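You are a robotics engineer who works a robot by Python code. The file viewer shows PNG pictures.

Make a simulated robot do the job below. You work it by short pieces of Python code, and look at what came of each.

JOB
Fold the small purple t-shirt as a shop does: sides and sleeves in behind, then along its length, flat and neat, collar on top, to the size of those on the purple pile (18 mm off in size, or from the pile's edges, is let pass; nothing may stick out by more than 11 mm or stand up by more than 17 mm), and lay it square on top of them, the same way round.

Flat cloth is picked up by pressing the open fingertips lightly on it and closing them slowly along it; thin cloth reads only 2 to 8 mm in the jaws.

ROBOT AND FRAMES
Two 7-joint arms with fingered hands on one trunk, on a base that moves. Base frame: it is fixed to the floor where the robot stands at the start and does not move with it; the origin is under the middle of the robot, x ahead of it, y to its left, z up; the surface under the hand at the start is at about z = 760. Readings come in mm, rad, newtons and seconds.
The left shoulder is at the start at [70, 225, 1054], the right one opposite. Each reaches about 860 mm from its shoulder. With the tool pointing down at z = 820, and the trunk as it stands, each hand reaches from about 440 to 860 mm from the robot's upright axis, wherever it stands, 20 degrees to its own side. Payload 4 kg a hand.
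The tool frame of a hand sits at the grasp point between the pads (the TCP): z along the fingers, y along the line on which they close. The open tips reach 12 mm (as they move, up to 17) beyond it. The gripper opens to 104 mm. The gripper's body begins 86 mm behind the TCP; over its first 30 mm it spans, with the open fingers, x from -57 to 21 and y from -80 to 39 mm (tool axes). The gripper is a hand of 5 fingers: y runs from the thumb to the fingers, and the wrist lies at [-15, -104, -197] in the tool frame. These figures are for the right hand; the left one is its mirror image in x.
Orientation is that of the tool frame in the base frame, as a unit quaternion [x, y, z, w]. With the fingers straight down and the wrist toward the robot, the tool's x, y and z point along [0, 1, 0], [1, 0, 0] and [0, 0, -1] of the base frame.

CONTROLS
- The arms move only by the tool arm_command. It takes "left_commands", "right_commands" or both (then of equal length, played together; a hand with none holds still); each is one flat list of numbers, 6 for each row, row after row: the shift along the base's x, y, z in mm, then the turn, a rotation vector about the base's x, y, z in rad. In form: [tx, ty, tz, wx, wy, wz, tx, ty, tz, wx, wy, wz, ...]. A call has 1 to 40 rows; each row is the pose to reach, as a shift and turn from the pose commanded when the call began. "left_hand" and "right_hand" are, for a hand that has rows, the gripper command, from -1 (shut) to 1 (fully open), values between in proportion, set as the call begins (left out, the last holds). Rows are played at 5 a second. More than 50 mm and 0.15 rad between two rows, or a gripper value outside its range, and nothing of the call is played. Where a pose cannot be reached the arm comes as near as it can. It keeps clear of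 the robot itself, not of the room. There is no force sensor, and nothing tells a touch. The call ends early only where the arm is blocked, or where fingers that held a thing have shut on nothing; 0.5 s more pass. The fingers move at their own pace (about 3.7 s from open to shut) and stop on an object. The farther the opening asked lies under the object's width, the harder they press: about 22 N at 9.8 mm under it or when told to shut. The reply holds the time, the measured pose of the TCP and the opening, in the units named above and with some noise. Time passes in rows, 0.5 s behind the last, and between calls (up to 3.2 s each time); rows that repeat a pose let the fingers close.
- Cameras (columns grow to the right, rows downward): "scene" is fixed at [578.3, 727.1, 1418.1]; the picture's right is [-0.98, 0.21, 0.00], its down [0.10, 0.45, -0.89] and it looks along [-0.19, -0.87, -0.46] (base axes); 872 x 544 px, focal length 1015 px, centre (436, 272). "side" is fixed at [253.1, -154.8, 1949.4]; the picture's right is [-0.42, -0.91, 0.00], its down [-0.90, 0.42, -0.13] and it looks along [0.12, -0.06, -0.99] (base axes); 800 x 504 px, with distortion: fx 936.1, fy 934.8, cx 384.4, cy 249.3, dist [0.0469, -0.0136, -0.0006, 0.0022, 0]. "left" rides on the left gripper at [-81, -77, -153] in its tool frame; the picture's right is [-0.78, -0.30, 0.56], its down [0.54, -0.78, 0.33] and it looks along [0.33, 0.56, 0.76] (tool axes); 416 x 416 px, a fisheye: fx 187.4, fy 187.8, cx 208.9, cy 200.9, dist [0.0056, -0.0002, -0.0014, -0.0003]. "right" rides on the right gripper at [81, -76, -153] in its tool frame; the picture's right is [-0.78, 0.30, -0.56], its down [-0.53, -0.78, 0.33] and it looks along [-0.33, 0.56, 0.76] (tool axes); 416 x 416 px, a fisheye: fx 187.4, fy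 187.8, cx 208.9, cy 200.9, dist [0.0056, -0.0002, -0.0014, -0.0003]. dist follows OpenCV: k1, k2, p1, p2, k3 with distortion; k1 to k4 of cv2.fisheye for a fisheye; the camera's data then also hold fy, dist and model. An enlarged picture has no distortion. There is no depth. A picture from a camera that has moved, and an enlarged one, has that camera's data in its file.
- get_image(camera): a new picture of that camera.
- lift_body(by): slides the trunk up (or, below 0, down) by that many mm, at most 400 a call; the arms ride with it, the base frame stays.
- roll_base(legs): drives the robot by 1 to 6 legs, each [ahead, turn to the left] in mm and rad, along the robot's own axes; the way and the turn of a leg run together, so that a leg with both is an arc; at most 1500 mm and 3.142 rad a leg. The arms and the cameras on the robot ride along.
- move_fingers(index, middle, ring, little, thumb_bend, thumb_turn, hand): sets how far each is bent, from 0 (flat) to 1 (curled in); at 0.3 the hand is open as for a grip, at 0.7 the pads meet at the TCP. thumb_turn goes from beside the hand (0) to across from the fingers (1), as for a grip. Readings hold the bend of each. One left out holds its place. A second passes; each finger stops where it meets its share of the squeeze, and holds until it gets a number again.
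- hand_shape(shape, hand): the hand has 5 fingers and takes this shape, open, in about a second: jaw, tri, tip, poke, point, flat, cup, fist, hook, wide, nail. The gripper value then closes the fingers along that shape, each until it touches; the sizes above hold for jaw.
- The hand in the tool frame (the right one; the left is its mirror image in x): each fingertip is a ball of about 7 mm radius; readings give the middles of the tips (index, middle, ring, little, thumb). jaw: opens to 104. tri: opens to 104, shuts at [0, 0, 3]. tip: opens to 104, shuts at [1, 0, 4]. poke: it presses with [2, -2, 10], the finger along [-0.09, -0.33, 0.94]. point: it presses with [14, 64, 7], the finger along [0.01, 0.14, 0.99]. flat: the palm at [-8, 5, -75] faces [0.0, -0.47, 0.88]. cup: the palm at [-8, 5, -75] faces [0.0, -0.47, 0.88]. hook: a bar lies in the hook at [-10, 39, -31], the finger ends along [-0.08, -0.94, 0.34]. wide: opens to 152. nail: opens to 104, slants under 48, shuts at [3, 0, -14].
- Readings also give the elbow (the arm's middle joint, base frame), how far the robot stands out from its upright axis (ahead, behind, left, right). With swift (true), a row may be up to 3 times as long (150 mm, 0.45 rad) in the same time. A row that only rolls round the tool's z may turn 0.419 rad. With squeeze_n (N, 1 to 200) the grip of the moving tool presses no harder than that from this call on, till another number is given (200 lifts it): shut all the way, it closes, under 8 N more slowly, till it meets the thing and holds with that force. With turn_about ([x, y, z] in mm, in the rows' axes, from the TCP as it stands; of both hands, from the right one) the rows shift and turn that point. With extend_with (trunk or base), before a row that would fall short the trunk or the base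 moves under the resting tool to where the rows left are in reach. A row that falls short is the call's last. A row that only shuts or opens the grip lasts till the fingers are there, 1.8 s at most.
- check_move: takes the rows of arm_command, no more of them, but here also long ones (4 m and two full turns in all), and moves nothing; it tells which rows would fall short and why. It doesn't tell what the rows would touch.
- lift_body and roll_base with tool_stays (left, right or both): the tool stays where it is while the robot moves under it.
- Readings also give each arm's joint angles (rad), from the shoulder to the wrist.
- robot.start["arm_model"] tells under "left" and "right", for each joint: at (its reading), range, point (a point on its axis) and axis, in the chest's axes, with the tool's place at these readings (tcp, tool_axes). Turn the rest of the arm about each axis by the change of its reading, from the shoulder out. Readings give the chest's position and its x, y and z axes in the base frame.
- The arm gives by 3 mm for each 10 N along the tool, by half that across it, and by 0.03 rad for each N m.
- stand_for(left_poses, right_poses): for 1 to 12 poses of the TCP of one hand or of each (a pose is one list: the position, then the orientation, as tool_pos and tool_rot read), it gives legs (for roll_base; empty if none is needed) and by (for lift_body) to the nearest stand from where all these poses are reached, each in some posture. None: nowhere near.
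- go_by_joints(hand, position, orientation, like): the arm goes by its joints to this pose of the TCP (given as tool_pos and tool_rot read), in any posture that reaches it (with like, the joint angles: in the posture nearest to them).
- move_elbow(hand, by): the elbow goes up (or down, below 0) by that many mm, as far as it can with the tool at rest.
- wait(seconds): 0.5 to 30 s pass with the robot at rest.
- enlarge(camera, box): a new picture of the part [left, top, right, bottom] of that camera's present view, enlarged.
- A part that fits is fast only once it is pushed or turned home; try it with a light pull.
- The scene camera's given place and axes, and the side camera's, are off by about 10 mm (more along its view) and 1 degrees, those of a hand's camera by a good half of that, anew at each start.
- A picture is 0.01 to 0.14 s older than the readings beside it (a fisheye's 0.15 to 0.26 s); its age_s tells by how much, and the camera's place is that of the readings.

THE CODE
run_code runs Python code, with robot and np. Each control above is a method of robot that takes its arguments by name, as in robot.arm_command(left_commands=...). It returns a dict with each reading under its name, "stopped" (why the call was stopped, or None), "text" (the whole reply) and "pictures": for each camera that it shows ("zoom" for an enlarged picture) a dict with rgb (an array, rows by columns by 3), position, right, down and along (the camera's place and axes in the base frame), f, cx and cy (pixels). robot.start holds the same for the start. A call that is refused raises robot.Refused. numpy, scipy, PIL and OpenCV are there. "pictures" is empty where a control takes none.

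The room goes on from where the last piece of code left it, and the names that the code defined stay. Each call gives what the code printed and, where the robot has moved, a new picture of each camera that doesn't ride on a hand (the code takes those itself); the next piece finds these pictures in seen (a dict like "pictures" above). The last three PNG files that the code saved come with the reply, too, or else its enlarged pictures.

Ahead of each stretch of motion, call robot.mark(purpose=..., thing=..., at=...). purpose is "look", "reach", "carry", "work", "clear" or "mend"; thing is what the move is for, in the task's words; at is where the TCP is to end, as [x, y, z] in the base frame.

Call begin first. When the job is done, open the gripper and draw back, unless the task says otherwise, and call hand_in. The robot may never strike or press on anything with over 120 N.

Request:
begin()

```text
The code runs in /workdir/runs/start0.
clock: 0.0
left_tool_pos: [535.8, 21.8, 995.0]
left_tool_rot: [0.706, 0.708, 0.0, 0.0]
left_gripper_width: 103.7
left_shape: jaw
left_bend: [0.3, 0.3, 0.3, 0.3, 0.3, 0.97]
left_fingertips: [[-5.7, 57.4, 2.3], [11.1, 58.6, 3.4], [27.8, 60.4, 0.3], [42.6, 56.8, -18.8], [-0.2, -59.2, 1.7]]
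left_joint angles: [1.719, 0.387, -1.328, 1.803, 1.131, -1.709, 1.33]
left_elbow: [379.0, 332.0, 1105.0]
right_tool_pos: [447.0, -341.7, 1041.9]
right_tool_rot: [0.707, 0.707, -0.001, 0.001]
right_gripper_width: 103.7
right_shape: jaw
right_bend: [0.3, 0.3, 0.3, 0.3, 0.3, 0.97]
right_fingertips: [[5.9, 57.6, 2.8], [-11.0, 58.3, 3.9], [-28.2, 58.9, 0.6], [-42.8, 56.7, -18.7], [0.2, -58.5, 1.5]]
right_joint angles: [0.12, 2.14, 0.178, 2.105, 1.831, -0.99, 0.658]
right_elbow: [68.0, -501.0, 1236.0]
trunk travel left (down, up): [-549.0, 391.0]
robot x, y, heading: [1.4, 1.2, 0.004]
stands out: [610.0, 270.0, 400.0, 580.0]
chest position: [0.2, -0.1, 1059.0]
chest axes: [[1.0, 0.0, -0.0001], [0.0, 1.0, 0.0001], [0.0001, -0.0001, 1.0]]
at 0 s; pictures: scene, side
```

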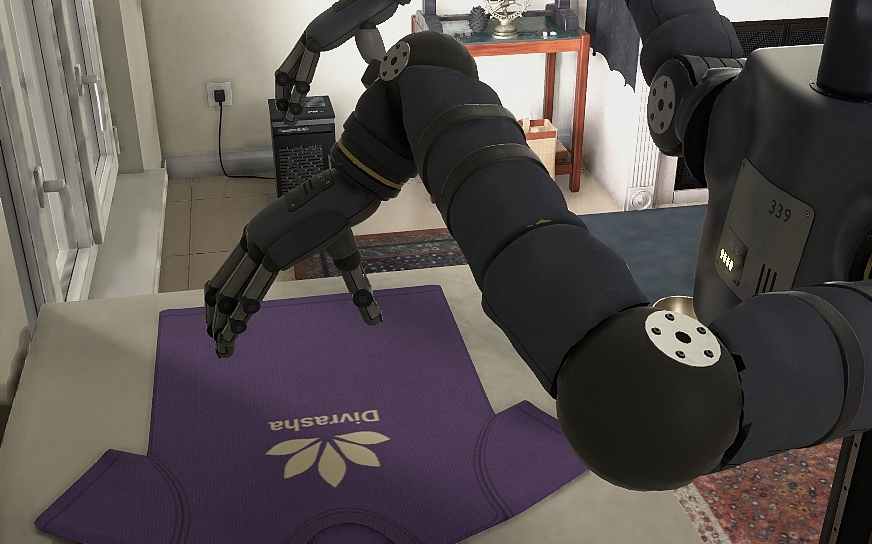

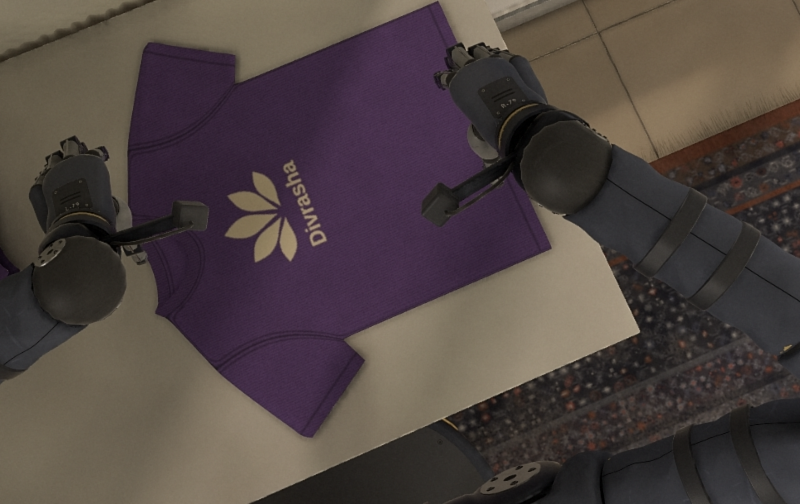

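```python
from PIL import Image
import cv2, json
print(robot.start.keys())
for k,v in robot.start.items():
    if k not in ('pictures','text'): print(k, v)
P={}
for c in ['scene','side','left','right']:
    r=robot.get_image(camera=c)
    p=r['pictures'][c]; P[c]=p
    print(c,{k:v for k,v in p.items() if k!='rgb'})
Image.fromarray(P['left']['rgb']).resize((1040,1040),Image.LANCZOS).save('l.png')
Image.fromarray(P['right']['rgb']).resize((1040,1040),Image.LANCZOS).save('r.png')
Image.fromarray(P['side']['rgb']).resize((1600,1008),Image.LANCZOS).save('s.png')
```

```text
dict_keys(['stopped', 'text', 'clock', 'left_tool_pos', 'left_tool_rot', 'left_gripper_width', 'left_shape', 'left_bend', 'left_fingertips', 'left_joint angles', 'left_elbow', 'right_tool_pos', 'right_tool_rot', 'right_gripper_width', 'right_shape', 'right_bend', 'right_fingertips', 'right_joint angles', 'right_elbow', 'trunk travel left (down, up)', 'robot x, y, heading', 'stands out', 'chest position', 'chest axes', 'pictures', 'arm_model'])
stopped None
clock 0.0
left_tool_pos [535.8, 21.8, 995.0]
left_tool_rot [0.706, 0.708, 0.0, 0.0]
left_gripper_width 103.7
left_shape jaw
left_bend [0.3, 0.3, 0.3, 0.3, 0.3, 0.97]
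left_fingertips [[-5.7, 57.4, 2.3], [11.1, 58.6, 3.4], [27.8, 60.4, 0.3], [42.6, 56.8, -18.8], [-0.2, -59.2, 1.7]]
left_joint angles [1.719, 0.387, -1.328, 1.803, 1.131, -1.709, 1.33]
left_elbow [379.0, 332.0, 1105.0]
right_tool_pos [447.0, -341.7, 1041.9]
right_tool_rot [0.707, 0.707, -0.001, 0.001]
right_gripper_width 103.7
right_shape jaw
right_bend [0.3, 0.3, 0.3, 0.3, 0.3, 0.97]
right_fingertips [[5.9, 57.6, 2.8], [-11.0, 58.3, 3.9], [-28.2, 58.9, 0.6], [-42.8, 56.7, -18.7], [0.2, -58.5, 1.5]]
right_joint angles [0.12, 2.14, 0.178, 2.105, 1.831, -0.99, 0.658]
right_elbow [68.0, -501.0, 1236.0]
trunk travel left (down, up) [-549.0, 391.0]
robot x, y, heading [1.4, 1.2, 0.004]
stands out [610.0, 270.0, 400.0, 580.0]
chest position [0.2, -0.1, 1059.0]
chest axes [[1.0, 0.0, -0.0001], [0.0, 1.0, 0.0001], [0.0001, -0.0001, 1.0]]
arm_model {'left': {'at': [1.71932, 0.38729, -1.32802, 1.80362, 1.1315, -1.70938, 1.32994], 'range': [[-1.15192, 2.96706], [-0.40143, 2.56563], [-2.56563, 2.56563], [0.03491, 2.51327], [-2.86234, 2.86234], [-2.00713, 2.00713], [-3.00197, 3.00197]], 'point': [[69.8, 155.1, -4.9], [69.8, 225.1, -5.0], [160.5, 262.5, 8.6], [378.6, 331.8, 46.1], [408.5, 239.6, 75.2], [431.0, 36.9, 128.5], [464.1, 36.9, 84.6]], 'axis': [[0.0, -1.0, 0.0001], [-0.1482, 0.0001, 0.989], [-0.9157, -0.3776, -0.1371], [0.2336, -0.2227, -0.9465], [-0.1068, 0.9616, -0.2527], [-0.7753, -0.2397, -0.5843], [-0.6018, -0.0006, 0.7987]], 'slides': [False, False, False, False, False, False, False], 'tcp': [535.5, 22.0, -68.8], 'tool_axes': [[-0.0013, 1.0, -0.0002], [1.0, 0.0013, -0.0001], [-0.0001, -0.0002, -1.0]]}, 'right': {'at': [0.12113, 2.13908, 0.17767, 2.10504, 1.83155, -0.9889, 0.65834], 'range': [[-1.15192, 2.96706], [-0.40143, 2.56563], [-2.56563, 2.56563], [0.03491, 2.51327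], [-2.86234, 2.86234], [-2.00713, 2.00713], [-3.00197, 3.00197]], 'point': [[69.8, -154.9, -4.9], [69.8, -224.9, -4.9], [63.4, -308.3, 48.0], [67.5, -501.1, 176.8], [161.4, -463.9, 184.5], [342.3, -356.2, 175.6], [375.4, -356.3, 131.6]], 'axis': [[0.0, -1.0, 0.0001], [-0.9927, 0.0, -0.121], [-0.0651, -0.8427, 0.5344], [-0.2758, 0.5299, 0.802], [0.8585, 0.511, -0.0424], [0.4888, -0.7906, 0.3689], [0.6014, -0.001, -0.799]], 'slides': [False, False, False, False, False, False, False], 'tcp': [446.7, -341.5, -21.8], 'tool_axes': [[0.0001, 1.0, -0.0012], [1.0, -0.0001, -0.0006], [-0.0006, -0.0012, -1.0]]}}
scene {'position': array([ 578.3,  727.1, 1418.1]), 'right': array([-0.977 ,  0.2132,  0.    ]), 'down': array([ 0.0976,  0.4473, -0.889 ]), 'along': array([-0.1895, -0.8686, -0.4579]), 'f': 1015.1, 'cx': 436.0, 'cy': 272.0, 'age_s': 0.086}
side {'position': array([ 253.1, -154.8, 1949.4]), 'right': array([-0.419, -0.908,  0.   ]), 'down': array([-0.8999,  0.4152, -0.1336]), 'along': array([ 0.1213, -0.056 , -0.991 ]), 'f': 936.1, 'cx': 384.4, 'cy': 249.3, 'fy': 934.8, 'dist': array([ 0.0469, -0.0136, -0.0006,  0.0022,  0.    ]), 'model': 'radial', 'age_s': 0.092}
left {'position': array([ 459.3,  -59.5, 1147.2]), 'right': array([-0.295 , -0.777 , -0.5562]), 'down': array([-0.7777,  0.5335, -0.3328]), 'along': array([ 0.5553,  0.3343, -0.7615]), 'f': 187.4, 'cx': 208.9, 'cy': 200.9, 'fy': 187.8, 'dist': array([ 0.0056, -0.0002, -0.0014, -0.0003]), 'model': 'fisheye', 'age_s': 0.227}
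right {'position': array([ 370.8, -259.9, 1193.5]), 'right': array([ 0.2964, -0.7751,  0.5581]), 'down': array([-0.777 , -0.5355, -0.331 ]), 'along': array([ 0.5555, -0.3355, -0.7609]), 'f': 187.4, 'cx': 208.9, 'cy': 200.9, 'fy': 187.8, 'dist': array([ 0.0056, -0.0002, -0.0014, -0.0003]), 'model': 'fisheye', 'age_s': 0.173}
at 0 s; pictures: l.png, r.png, s.png
```

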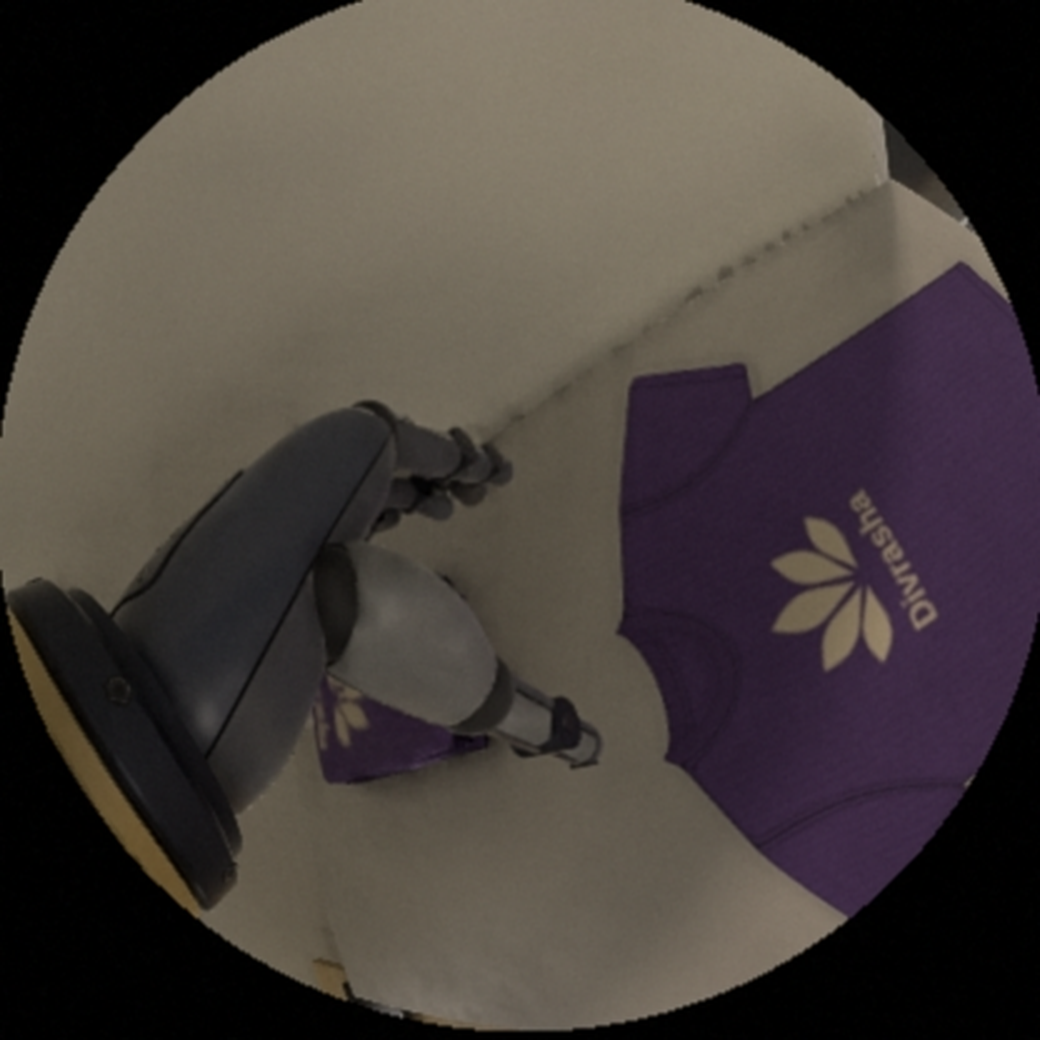

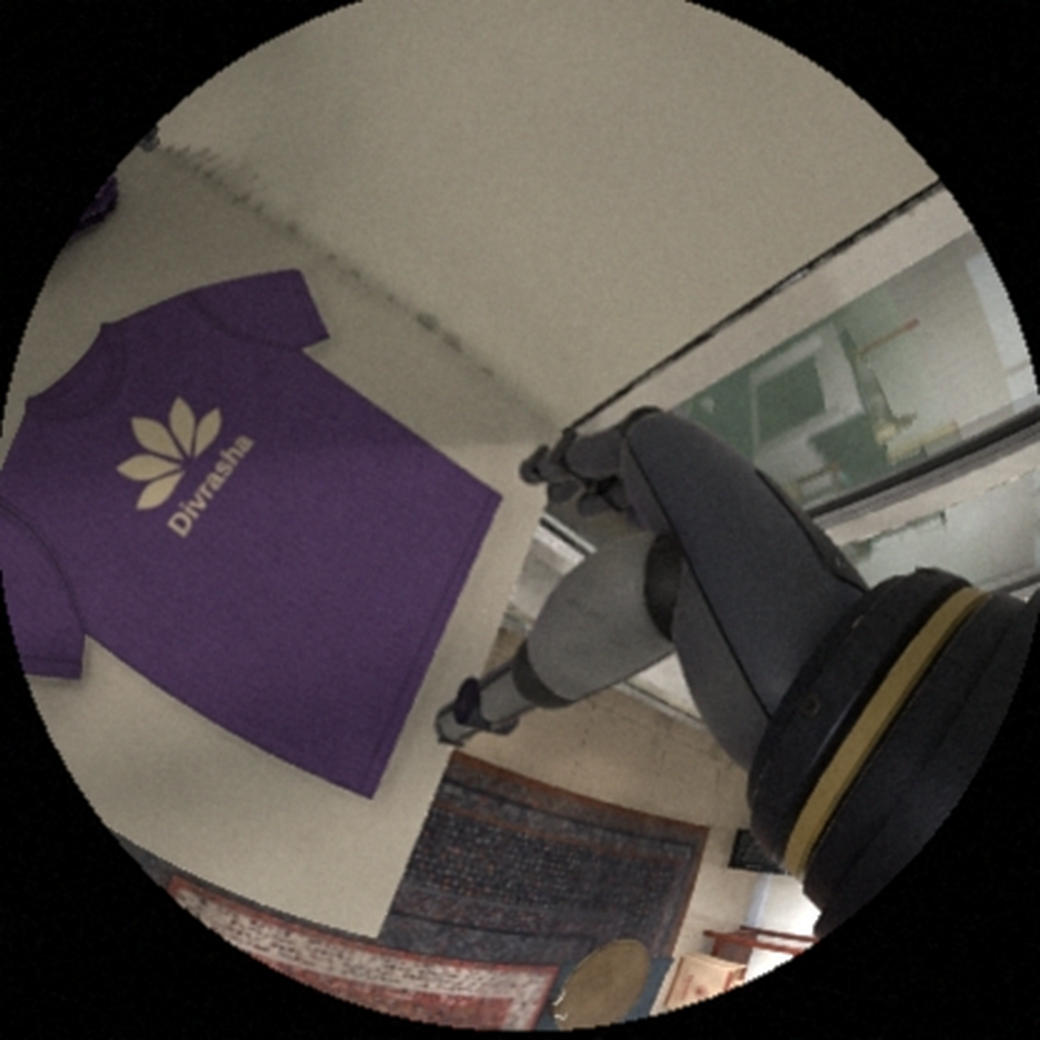

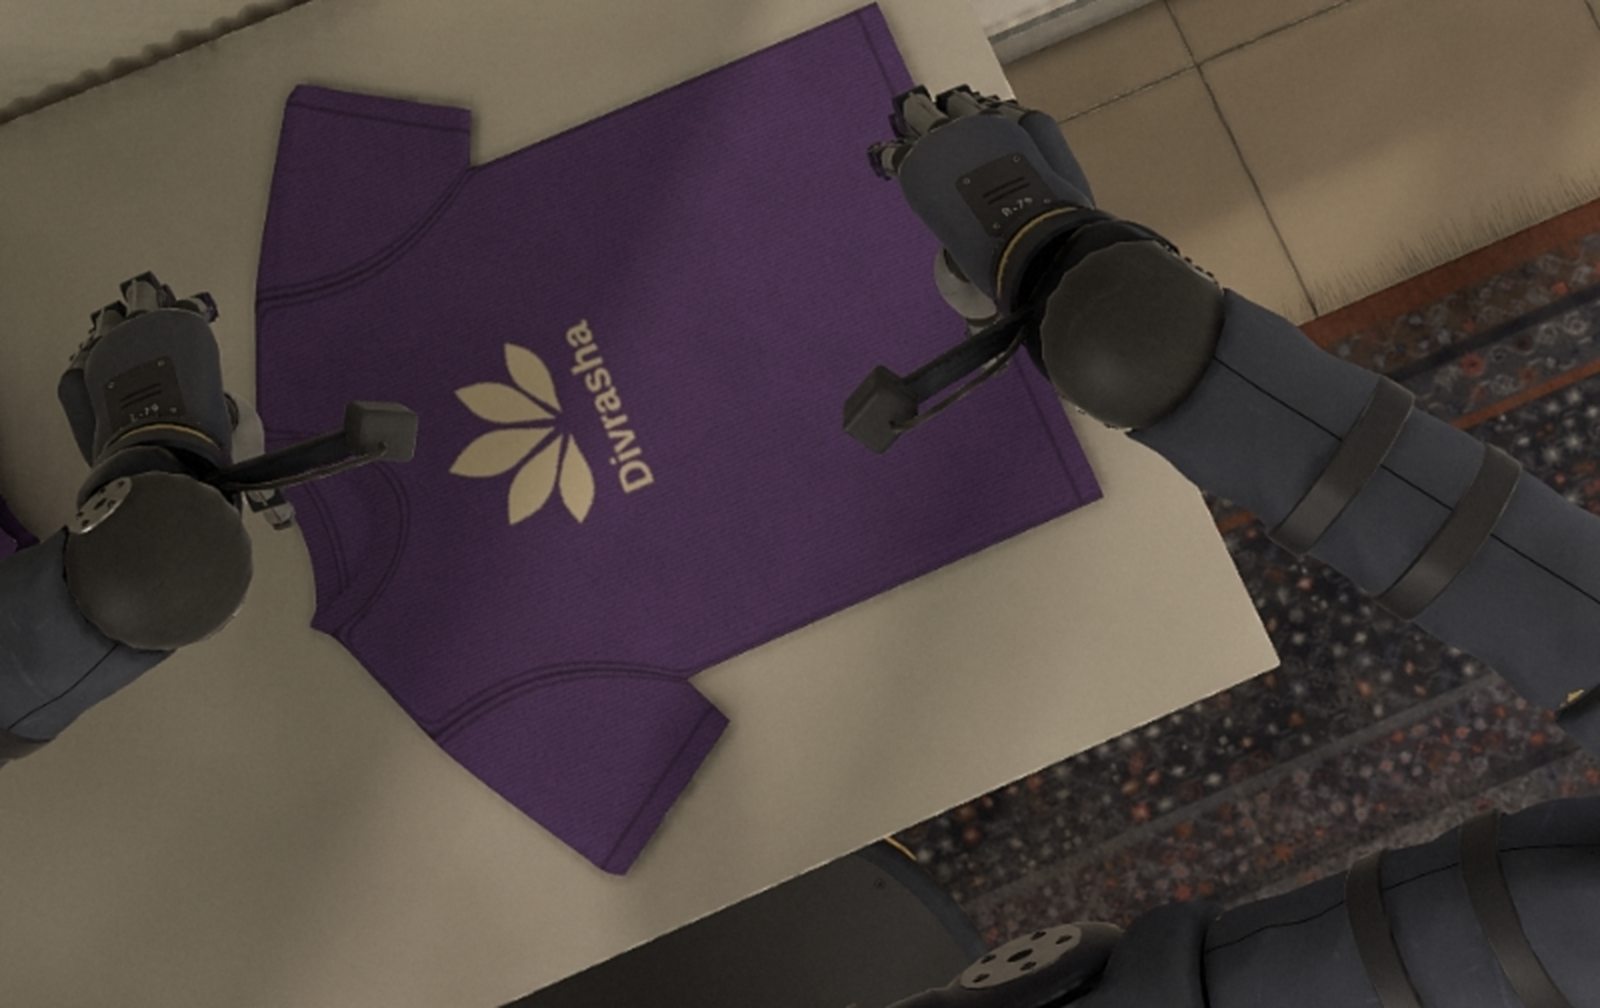

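```python
def proj(p, X):
    X=np.asarray(X,float); d=X-np.array(p['position'])
    x=d@np.array(p['right']); y=d@np.array(p['down']); z=d@np.array(p['along'])
    f=p['f']; fy=p.get('fy',f); m=p.get('model')
    if m=='fisheye':
        r=np.hypot(x,y); th=np.arctan2(r,z); k=p['dist']
        td=th*(1+k[0]*th**2+k[1]*th**4+k[2]*th**6+k[3]*th**8)
        s=td/np.maximum(r,1e-9); u=x*s; v=y*s
    else:
        u=x/z; v=y/z
        if m=='radial':
            k1,k2,p1,p2,k3=p['dist']; r2=u*u+v*v; g=1+k1*r2+k2*r2*r2+k3*r2**3
            u,v=u*g+2*p1*u*v+p2*(r2+2*u*u), v*g+p1*(r2+2*v*v)+2*p2*u*v
    return np.stack([f*u+p['cx'],fy*v+p['cy']],-1)
def ray(p,uv):
    u,v=uv; f=p['f']; fy=p.get('fy',f); m=p.get('model')
    a=(u-p['cx'])/f; b=(v-p['cy'])/fy
    if m=='fisheye':
        td=np.hypot(a,b); k=p['dist']; th=td
        for _ in range(20): th=td/(1+k[0]*th**2+k[1]*th**4+k[2]*th**6+k[3]*th**8)
        d=np.array([np.sin(th)*a/td,np.sin(th)*b/td,np.cos(th)])
    elif m=='radial':
        K=np.array([[f,0,p['cx']],[0,fy,p['cy']],[0,0,1]])
        q=cv2.undistortPoints(np.array([[[u,v]]],float),K,np.array(p['dist']))[0,0]; d=np.array([q[0],q[1],1])
    else: d=np.array([a,b,1])
    w=d[0]*np.array(p['right'])+d[1]*np.array(p['down'])+d[2]*np.array(p['along'])
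    return w/np.linalg.norm(w)
def onz(p,uv,z=760):
    w=ray(p,uv); o=np.array(p['position']); return o+w*(z-o[2])/w[2]
def ortho(p,xr=(100,900),yr=(-500,600),z=760,s=1.3,grid=True,gain=1.6,step=50):
    # image: up = +x, left = +y
    H=int((xr[1]-xr[0])*s); W=int((yr[1]-yr[0])*s)
    xs=xr[1]-np.arange(H)/s; ys=yr[1]-np.arange(W)/s
    X=np.stack(list(np.meshgrid(xs,ys,indexing='ij'))+[np.full((H,W),z)],-1)
    uv=proj(p,X).astype(np.float32)
    im=cv2.remap(np.ascontiguousarray(p['rgb']),uv[...,0],uv[...,1],cv2.INTER_CUBIC)
    im=np.clip(im.astype(float)*gain,0,255).astype(np.uint8).copy()
    if grid:
        ov=im.copy()
        for x in range(int(np.ceil(xr[0]/step))*step,xr[1]+1,step):
            r=int(round((xr[1]-x)*s)); cv2.line(ov,(0,r),(W,r),(0,255,255),1); cv2.putText(im,str(x),(2,r-2),0,0.4,(255,255,0),1);cv2.putText(ov,str(x),(2,r-2),0,0.4,(255,255,0),1)
        for y in range(int(np.ceil(yr[0]/step))*step,yr[1]+1,step):
            c=int(round((yr[1]-y)*s)); cv2.line(ov,(c,0),(c,H),(0,255,255),1); cv2.putText(im,str(y),(c+2,12),0,0.4,(255,255,0),1);cv2.putText(ov,str(y),(c+2,12),0,0.4,(255,255,0),1)
        im=cv2.addWeighted(im,0.75,ov,0.25,0)
    return im
def save(im,n): Image.fromarray(im).save(n)
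save(ortho(P['side']),'o1.png'); save(ortho(P['left'],yr=(-400,800),s=1.2),'o2.png'); save(ortho(P['scene']),'o3.png')
```

```text
at 0 s; pictures: o1.png, o2.png, o3.png
```

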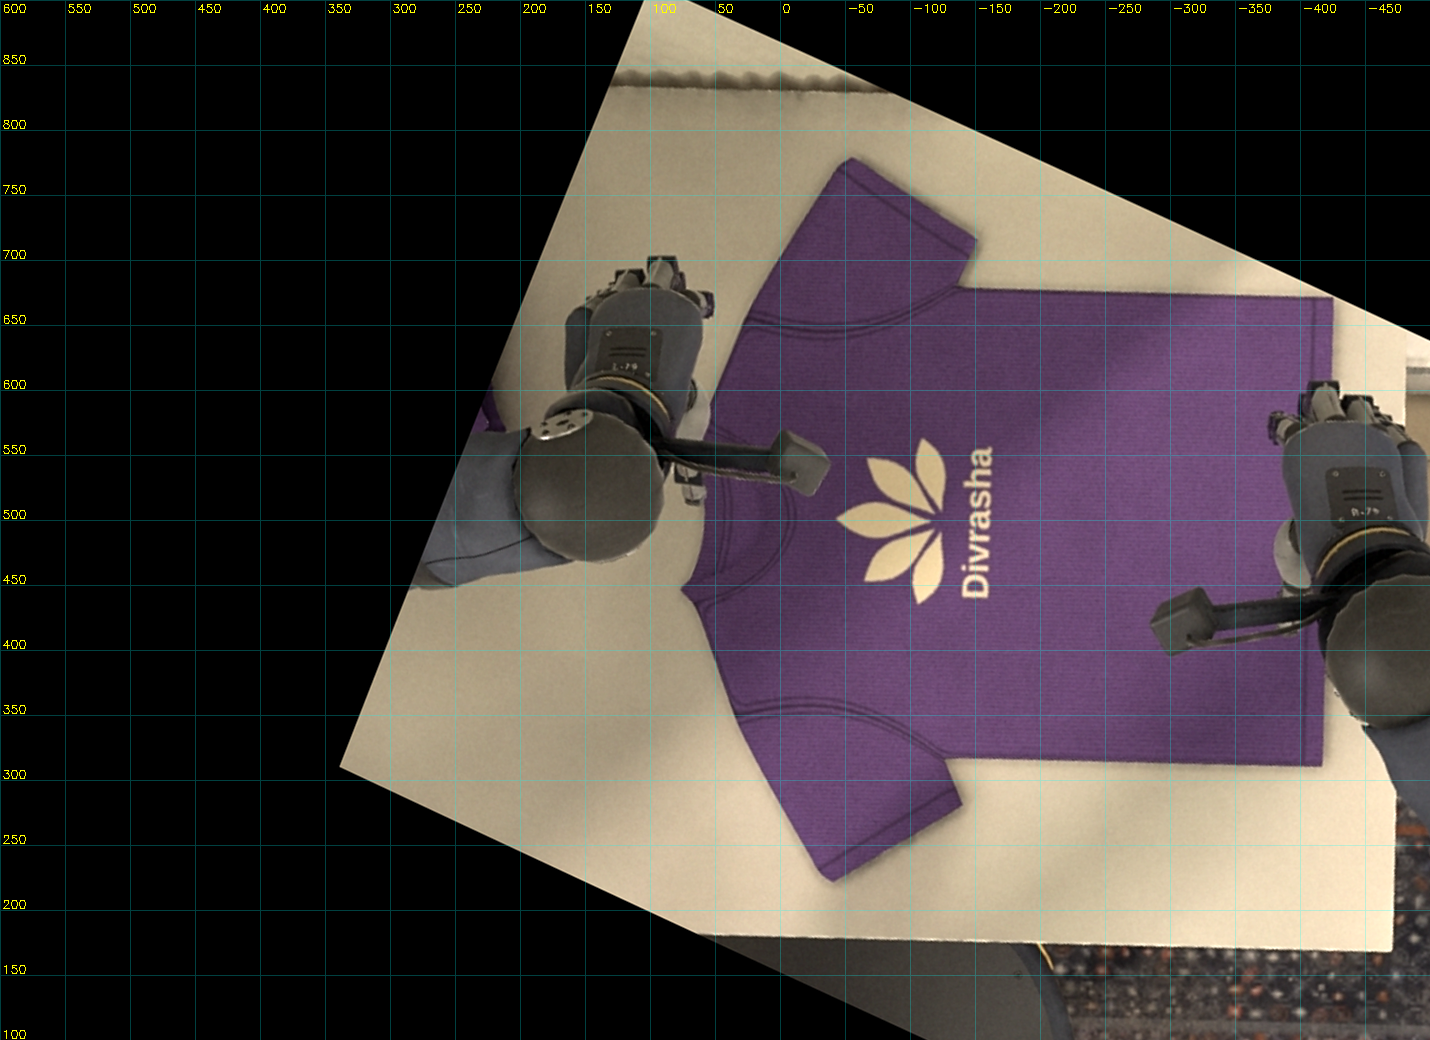

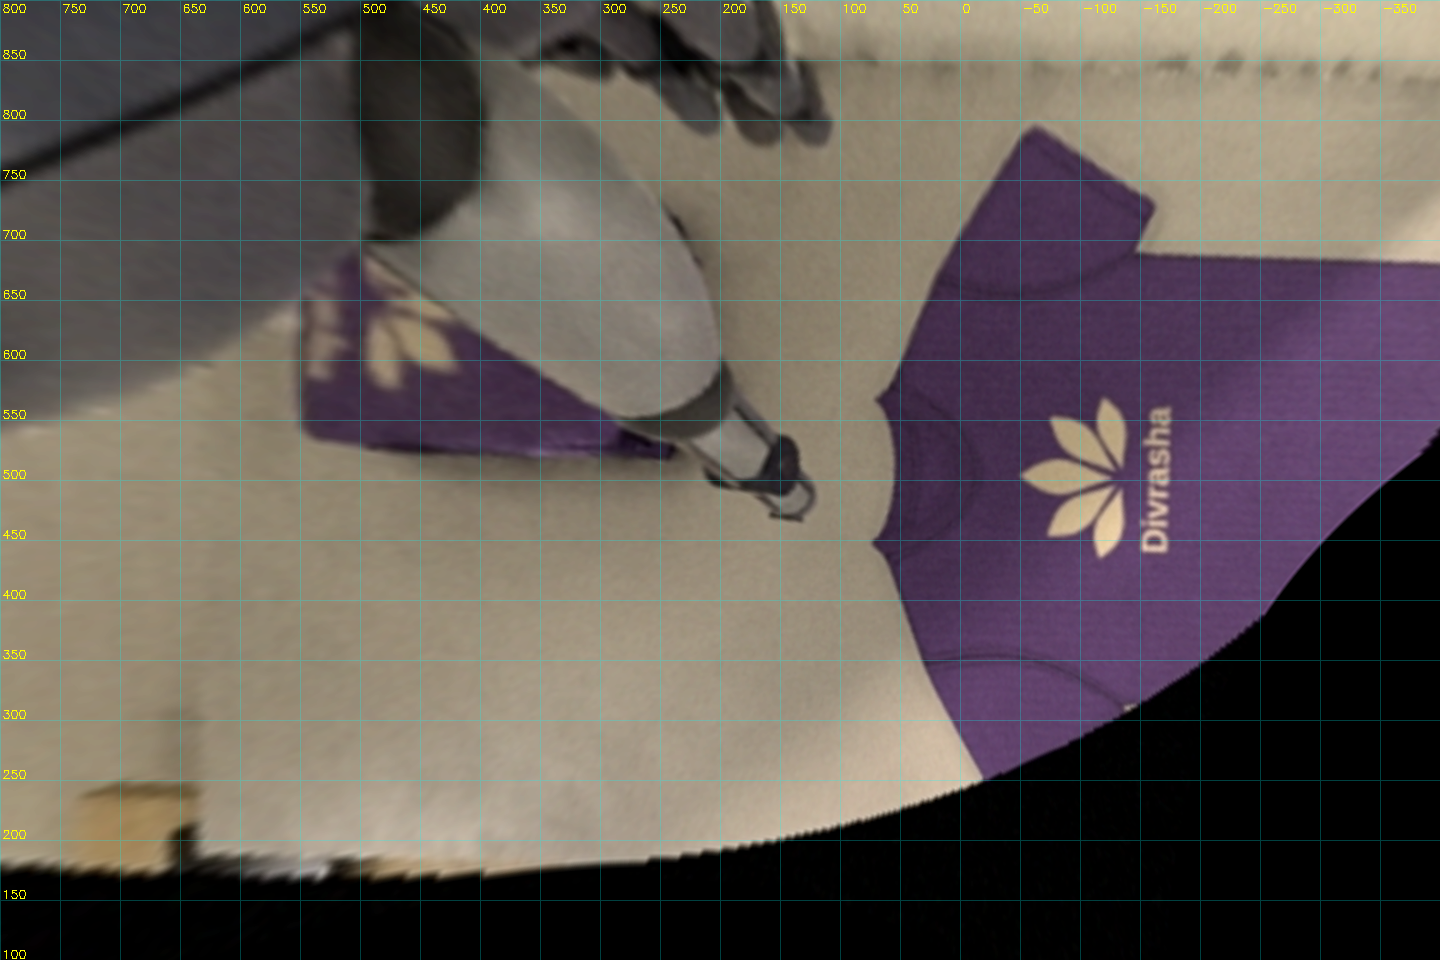

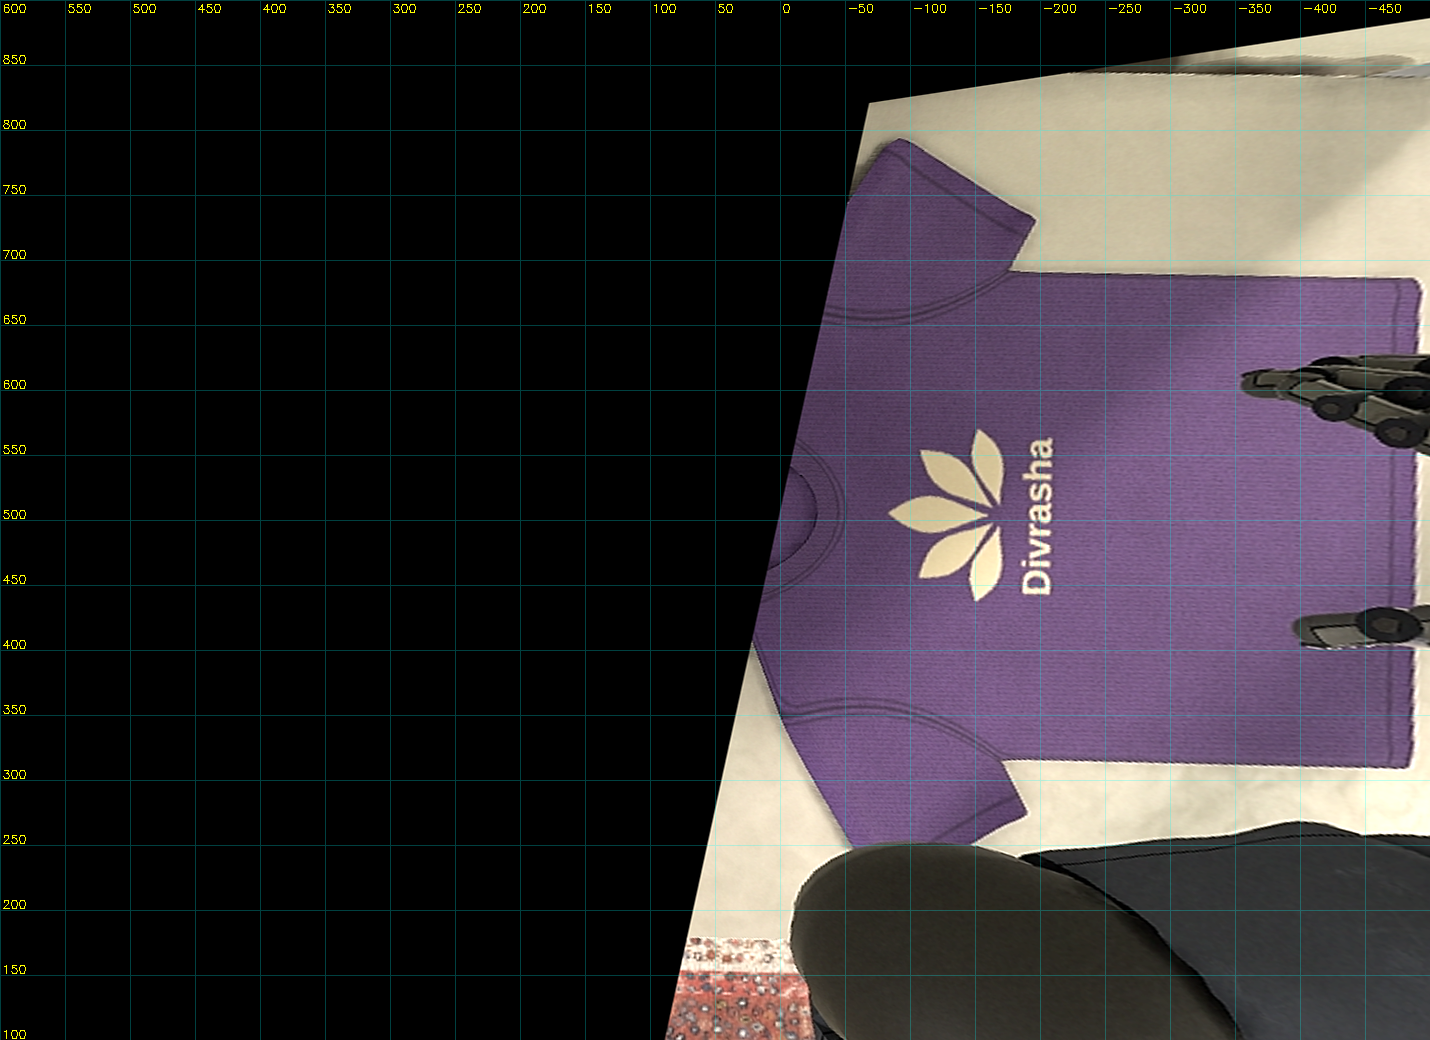

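```python
def zoom(cam,box,name,gain=1.8):
    r=robot.enlarge(camera=cam,box=box); p=r['pictures']['zoom']
    save(np.clip(p['rgb'].astype(float)*gain,0,255).astype(np.uint8),name); return p
z1=zoom('scene',[240,440,420,544],'z1.png',2.2)
z2=zoom('scene',[20,430,220,544],'z2.png',2.2)
z3=zoom('left',[110,215,220,325],'z3.png',2.5)
print(z1['rgb'].shape,z3['rgb'].shape,{k:v for k,v in z3.items() if k!='rgb'})
```

```text
(544, 872, 3) (416, 416, 3) {'position': array([ 459.3,  -59.5, 1147.2]), 'right': array([-0.295 , -0.777 , -0.5562]), 'down': array([-0.7777,  0.5335, -0.3328]), 'along': array([ 0.5553,  0.3343, -0.7615]), 'f': 519.0, 'cx': 371.5, 'cy': -39.1, 'age_s': 0.227}
at 0 s; pictures: z1.png, z2.png, z3.png
```

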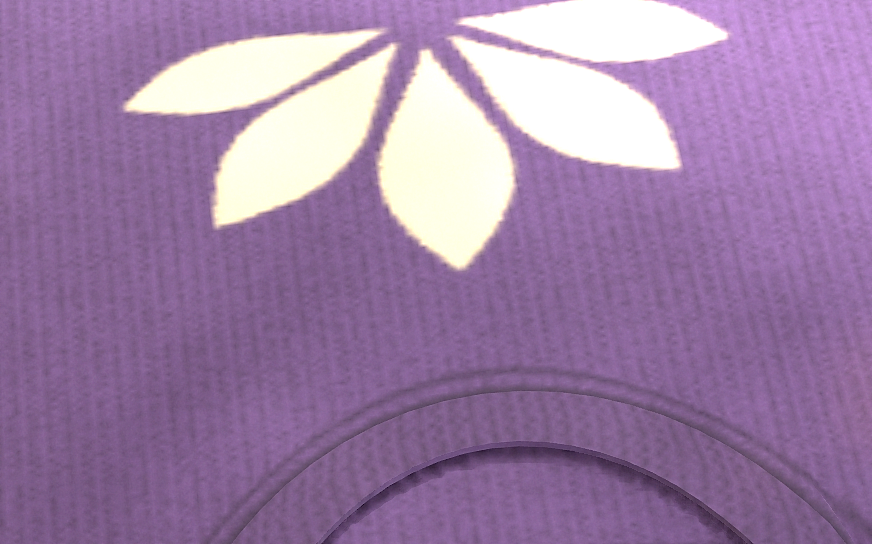

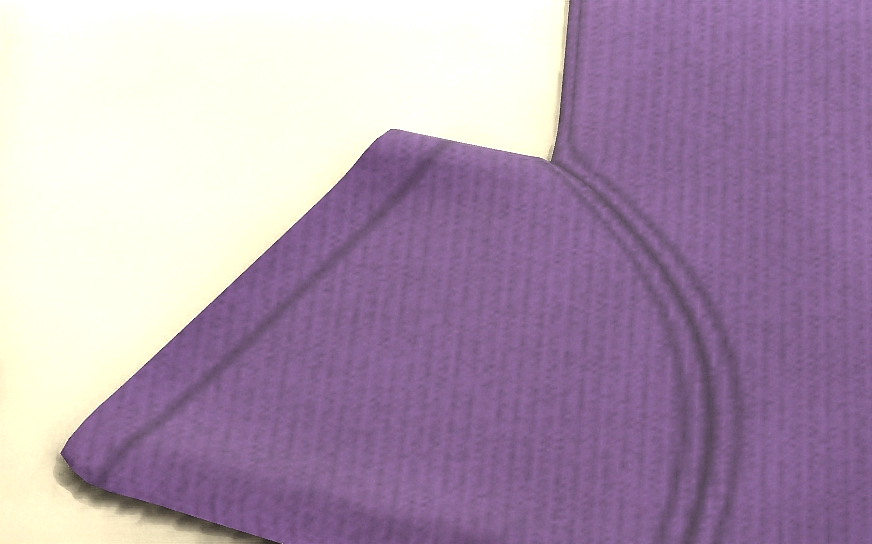

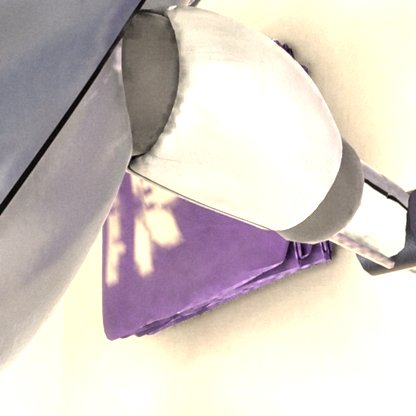

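```python
from scipy.spatial.transform import Rotation as R, Slerp
R0=R.from_matrix(np.array([[0,1,0],[1,0,0],[0,0,-1.]]).T)
last=robot.start
CMD={h:(np.array(last[h+'_tool_pos'],float),R.from_quat(last[h+'_tool_rot'])) for h in ('left','right')}
def rows_of(h,poses):
    p0,r0=CMD[h]; out=[]
    for p,r in poses: out+=list(np.array(p)-p0)+list((r*r0.inv()).as_rotvec())
    return [float(v) for v in out]
def show(r):
    for h in ('left','right'):
        p=np.array(r[h+'_tool_pos']); e=(R.from_quat(r[h+'_tool_rot'])*CMD[h][1].inv()).as_rotvec()
        print(h,'pos',p,'err',np.round(p-CMD[h][0],1),np.round(e,3),'w',r[h+'_gripper_width'],'q',r[h+'_joint angles'],'elb',r[h+'_elbow'])
    print('stopped',r['stopped'],'clock',r['clock'],'chest',r['chest position'])
def play(L=None,Rr=None,lh=None,rh=None,quiet=False,**kw):
    global last
    a={}
    if L is not None: a['left_commands']=rows_of('left',L)
    if Rr is not None: a['right_commands']=rows_of('right',Rr)
    if lh is not None: a['left_hand']=lh
    if rh is not None: a['right_hand']=rh
    r=robot.arm_command(**a,**kw); last=r
    if L is not None: CMD['left']=(np.array(L[-1][0],float),L[-1][1])
    if Rr is not None: CMD['right']=(np.array(Rr[-1][0],float),Rr[-1][1])
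    if not quiet: show(r)
    if r['stopped']: print(r['text'])
    return r
def ease(n):
    t=np.arange(1,n+1)/n
    return 0.5*t+0.5*(0.5-0.5*np.cos(np.pi*t))
def line(a,b,n,e=True):
    s=ease(n) if e else np.arange(1,n+1)/n
    sl=Slerp([0,1],R.concatenate([a[1],b[1]]))
    return [(np.array(a[0])*(1-t)+np.array(b[0])*t,sl(min(t,1.0))) for t in s]
VIEWS=[]
for c in P: VIEWS.append(dict(cam=c,p=P[c],st=robot.start,tag='start'))
def snap(c,tag=''):
    r=robot.get_image(camera=c); p=r['pictures'][c]; VIEWS.append(dict(cam=c,p=p,st=last,tag=tag)); return p
tgt=(np.array([560,430,985.]),R0)
path=line(CMD['left'],tgt,11)
print(robot.check_move(left_commands=rows_of('left',path))['text'])
```

```text
every row is in reach
left fingertips at the last pose, as now bent (base frame): [[618.0, 424.0, 981.0], [619.0, 441.0, 980.0], [620.0, 458.0, 984.0], [617.0, 473.0, 1003.0], [501.0, 430.0, 982.0]]
at 0 s; pictures: scene, side
```

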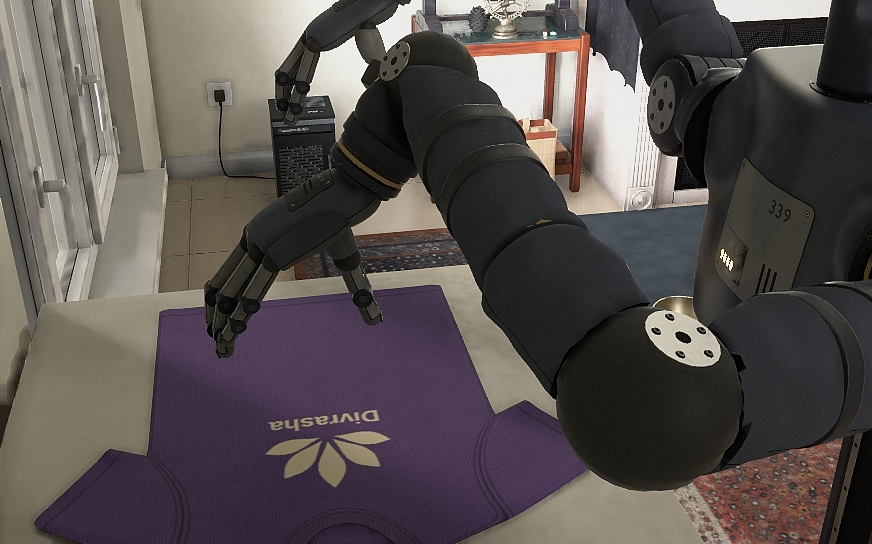

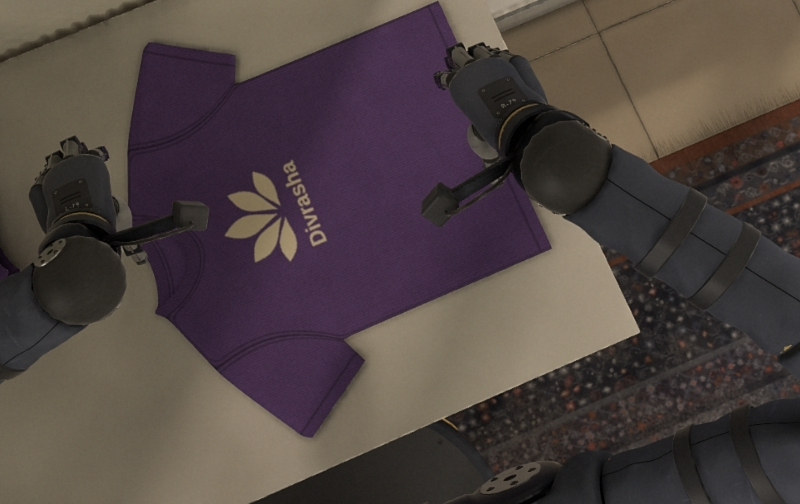

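```python
robot.mark(purpose='look',thing='purple pile',at=[560,430,985])
r=play(L=path)
pl=snap('left','pile1')
ps=snap('side','pile1'); pc=snap('scene','pile1')
save(np.clip(cv2.resize(pl['rgb'],(1040,1040),interpolation=cv2.INTER_CUBIC)*1.8,0,255).astype(np.uint8),'l.png')
save(ortho(pl,xr=(400,850),yr=(100,650),z=800,s=2.2,gain=2.0),'o2.png')
print({k:v for k,v in pl.items() if k!='rgb'})
```

```text
left pos [559.2 430.5 984.7] err [-0.8  0.5 -0.3] [0.    0.    0.003] w 103.7 q [1.564, 1.283, -1.182, 1.667, 1.37, -1.351, 0.372] elb [181.0, 536.0, 1061.0]
right pos [ 447.1 -341.5 1042.1] err [0.1 0.2 0.2] [ 0.001  0.001 -0.   ] w 103.7 q [0.12, 2.138, 0.178, 2.105, 1.831, -0.988, 0.658] elb [68.0, -501.0, 1236.0]
stopped None clock 3.0 chest [0.1, 0.2, 1059.2]
{'position': array([ 482.8,  349.2, 1137. ]), 'right': array([-0.295 , -0.7771, -0.5559]), 'down': array([-0.7777,  0.5333, -0.3329]), 'along': array([ 0.5551,  0.3342, -0.7616]), 'f': 187.4, 'cx': 208.9, 'cy': 200.9, 'fy': 187.8, 'dist': array([ 0.0056, -0.0002, -0.0014, -0.0003]), 'model': 'fisheye', 'age_s': 0.22}
at 3 s; pictures: scene, side, l.png, o2.png
```

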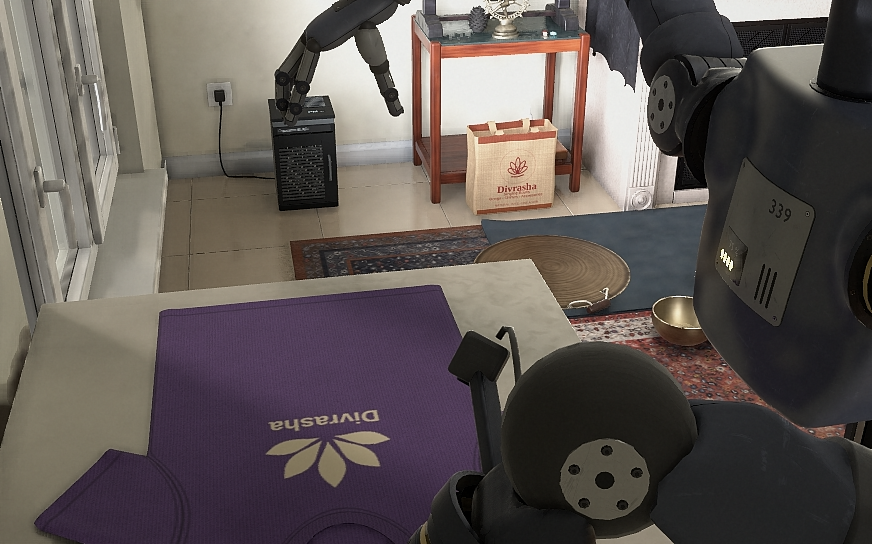

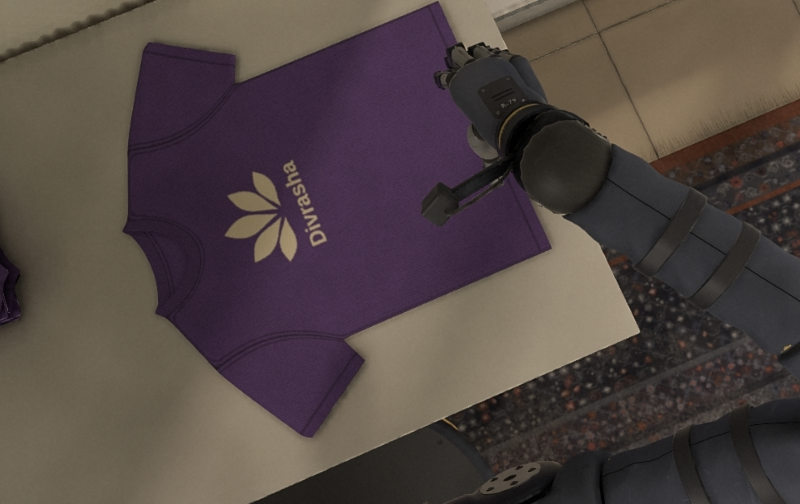

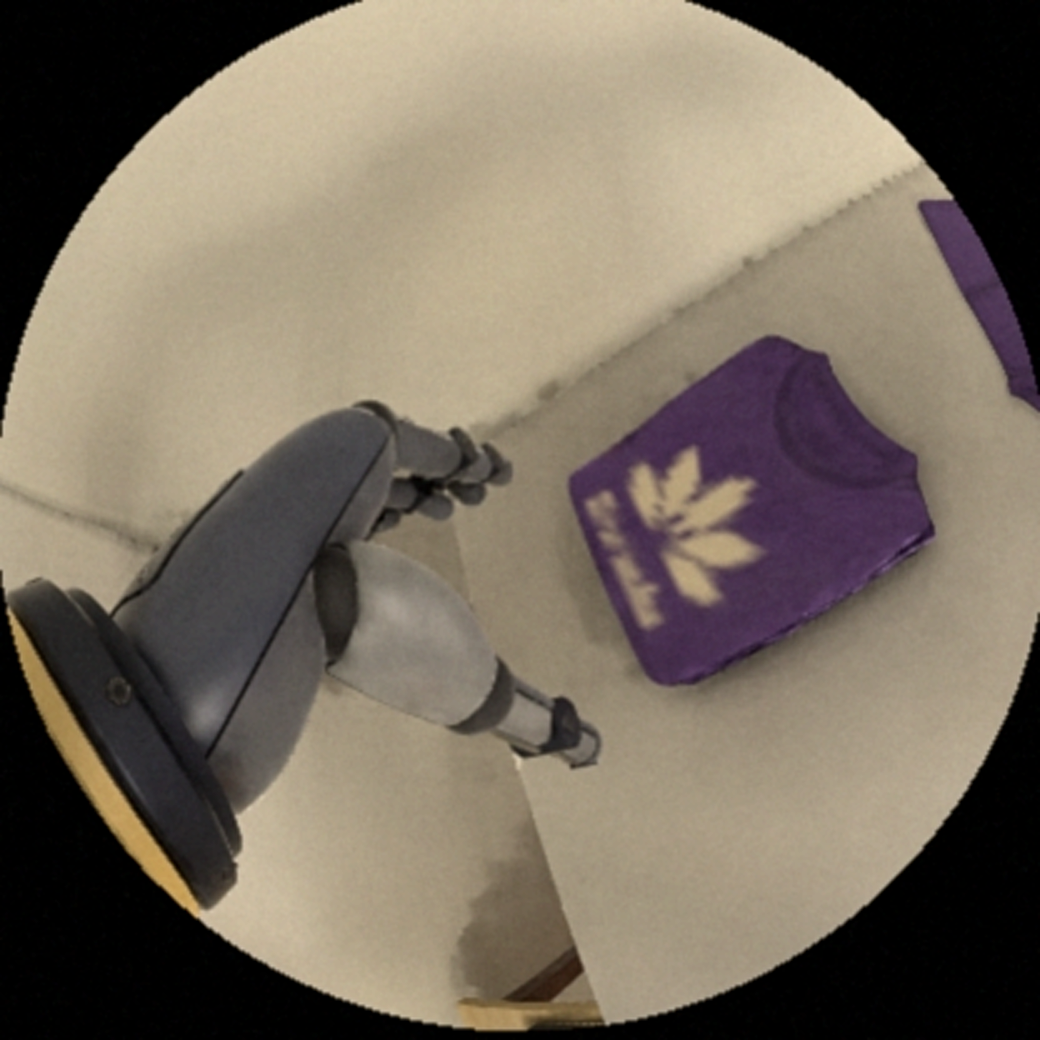

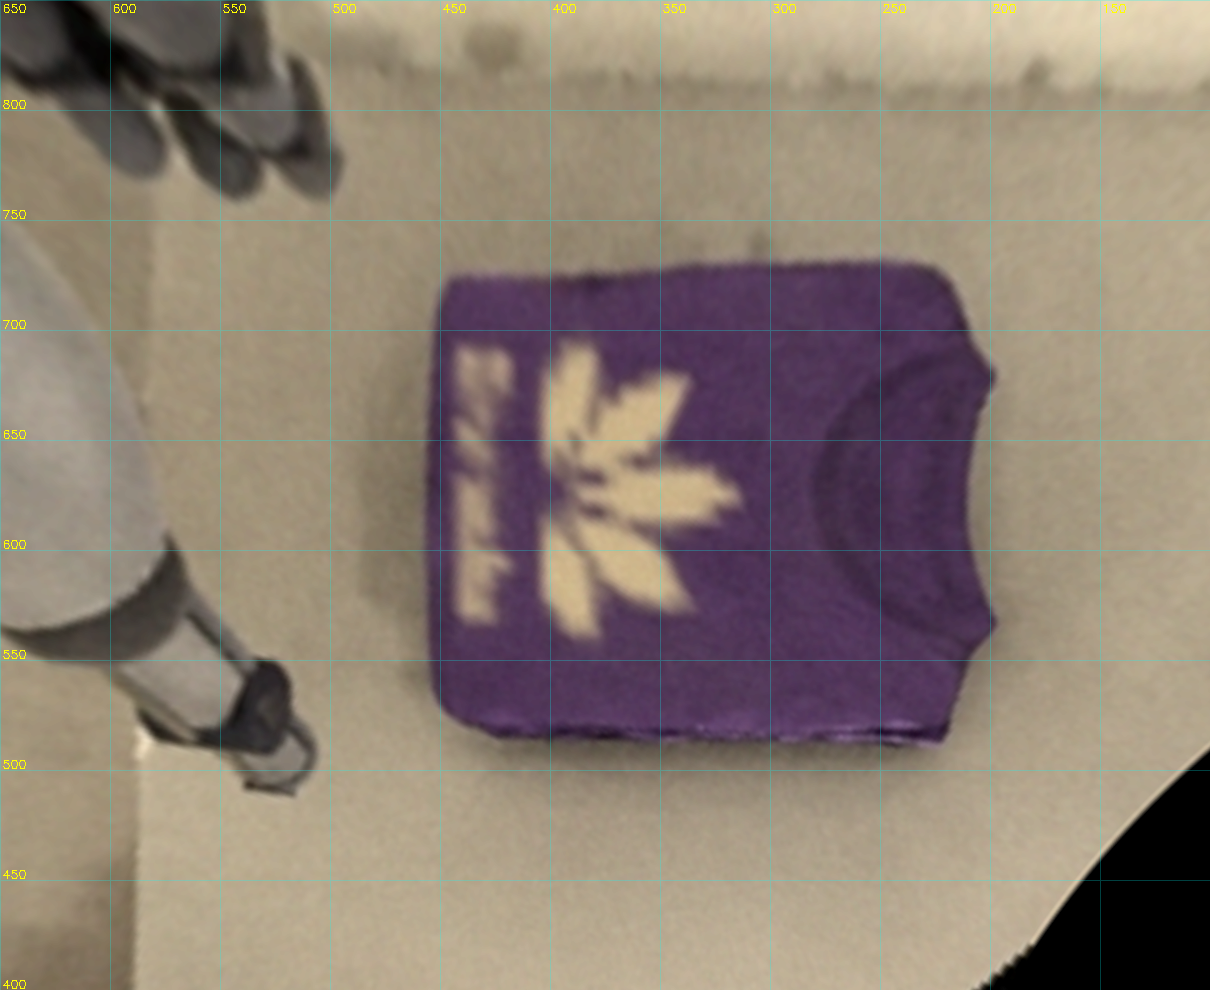

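```python
zp=zoom('left',[215,120,385,290],'z1.png',2.2)
save(ortho(zp,xr=(480,760),yr=(170,480),z=800,s=3.5,gain=2.2,step=20),'o2.png')
zs=zoom('side',[0,230,160,331],'z2.png',3.0)
VIEWS.append(dict(cam='left',p=zp,st=last,tag='pile1z'));VIEWS.append(dict(cam='side',p=zs,st=last,tag='pile1z'))
save(np.clip(cv2.resize(zp['rgb'],(1040,1040),interpolation=cv2.INTER_CUBIC)*2.4,0,255).astype(np.uint8),'z1.png')
```

```text
at 3 s; pictures: o2.png, z2.png, z1.png
```

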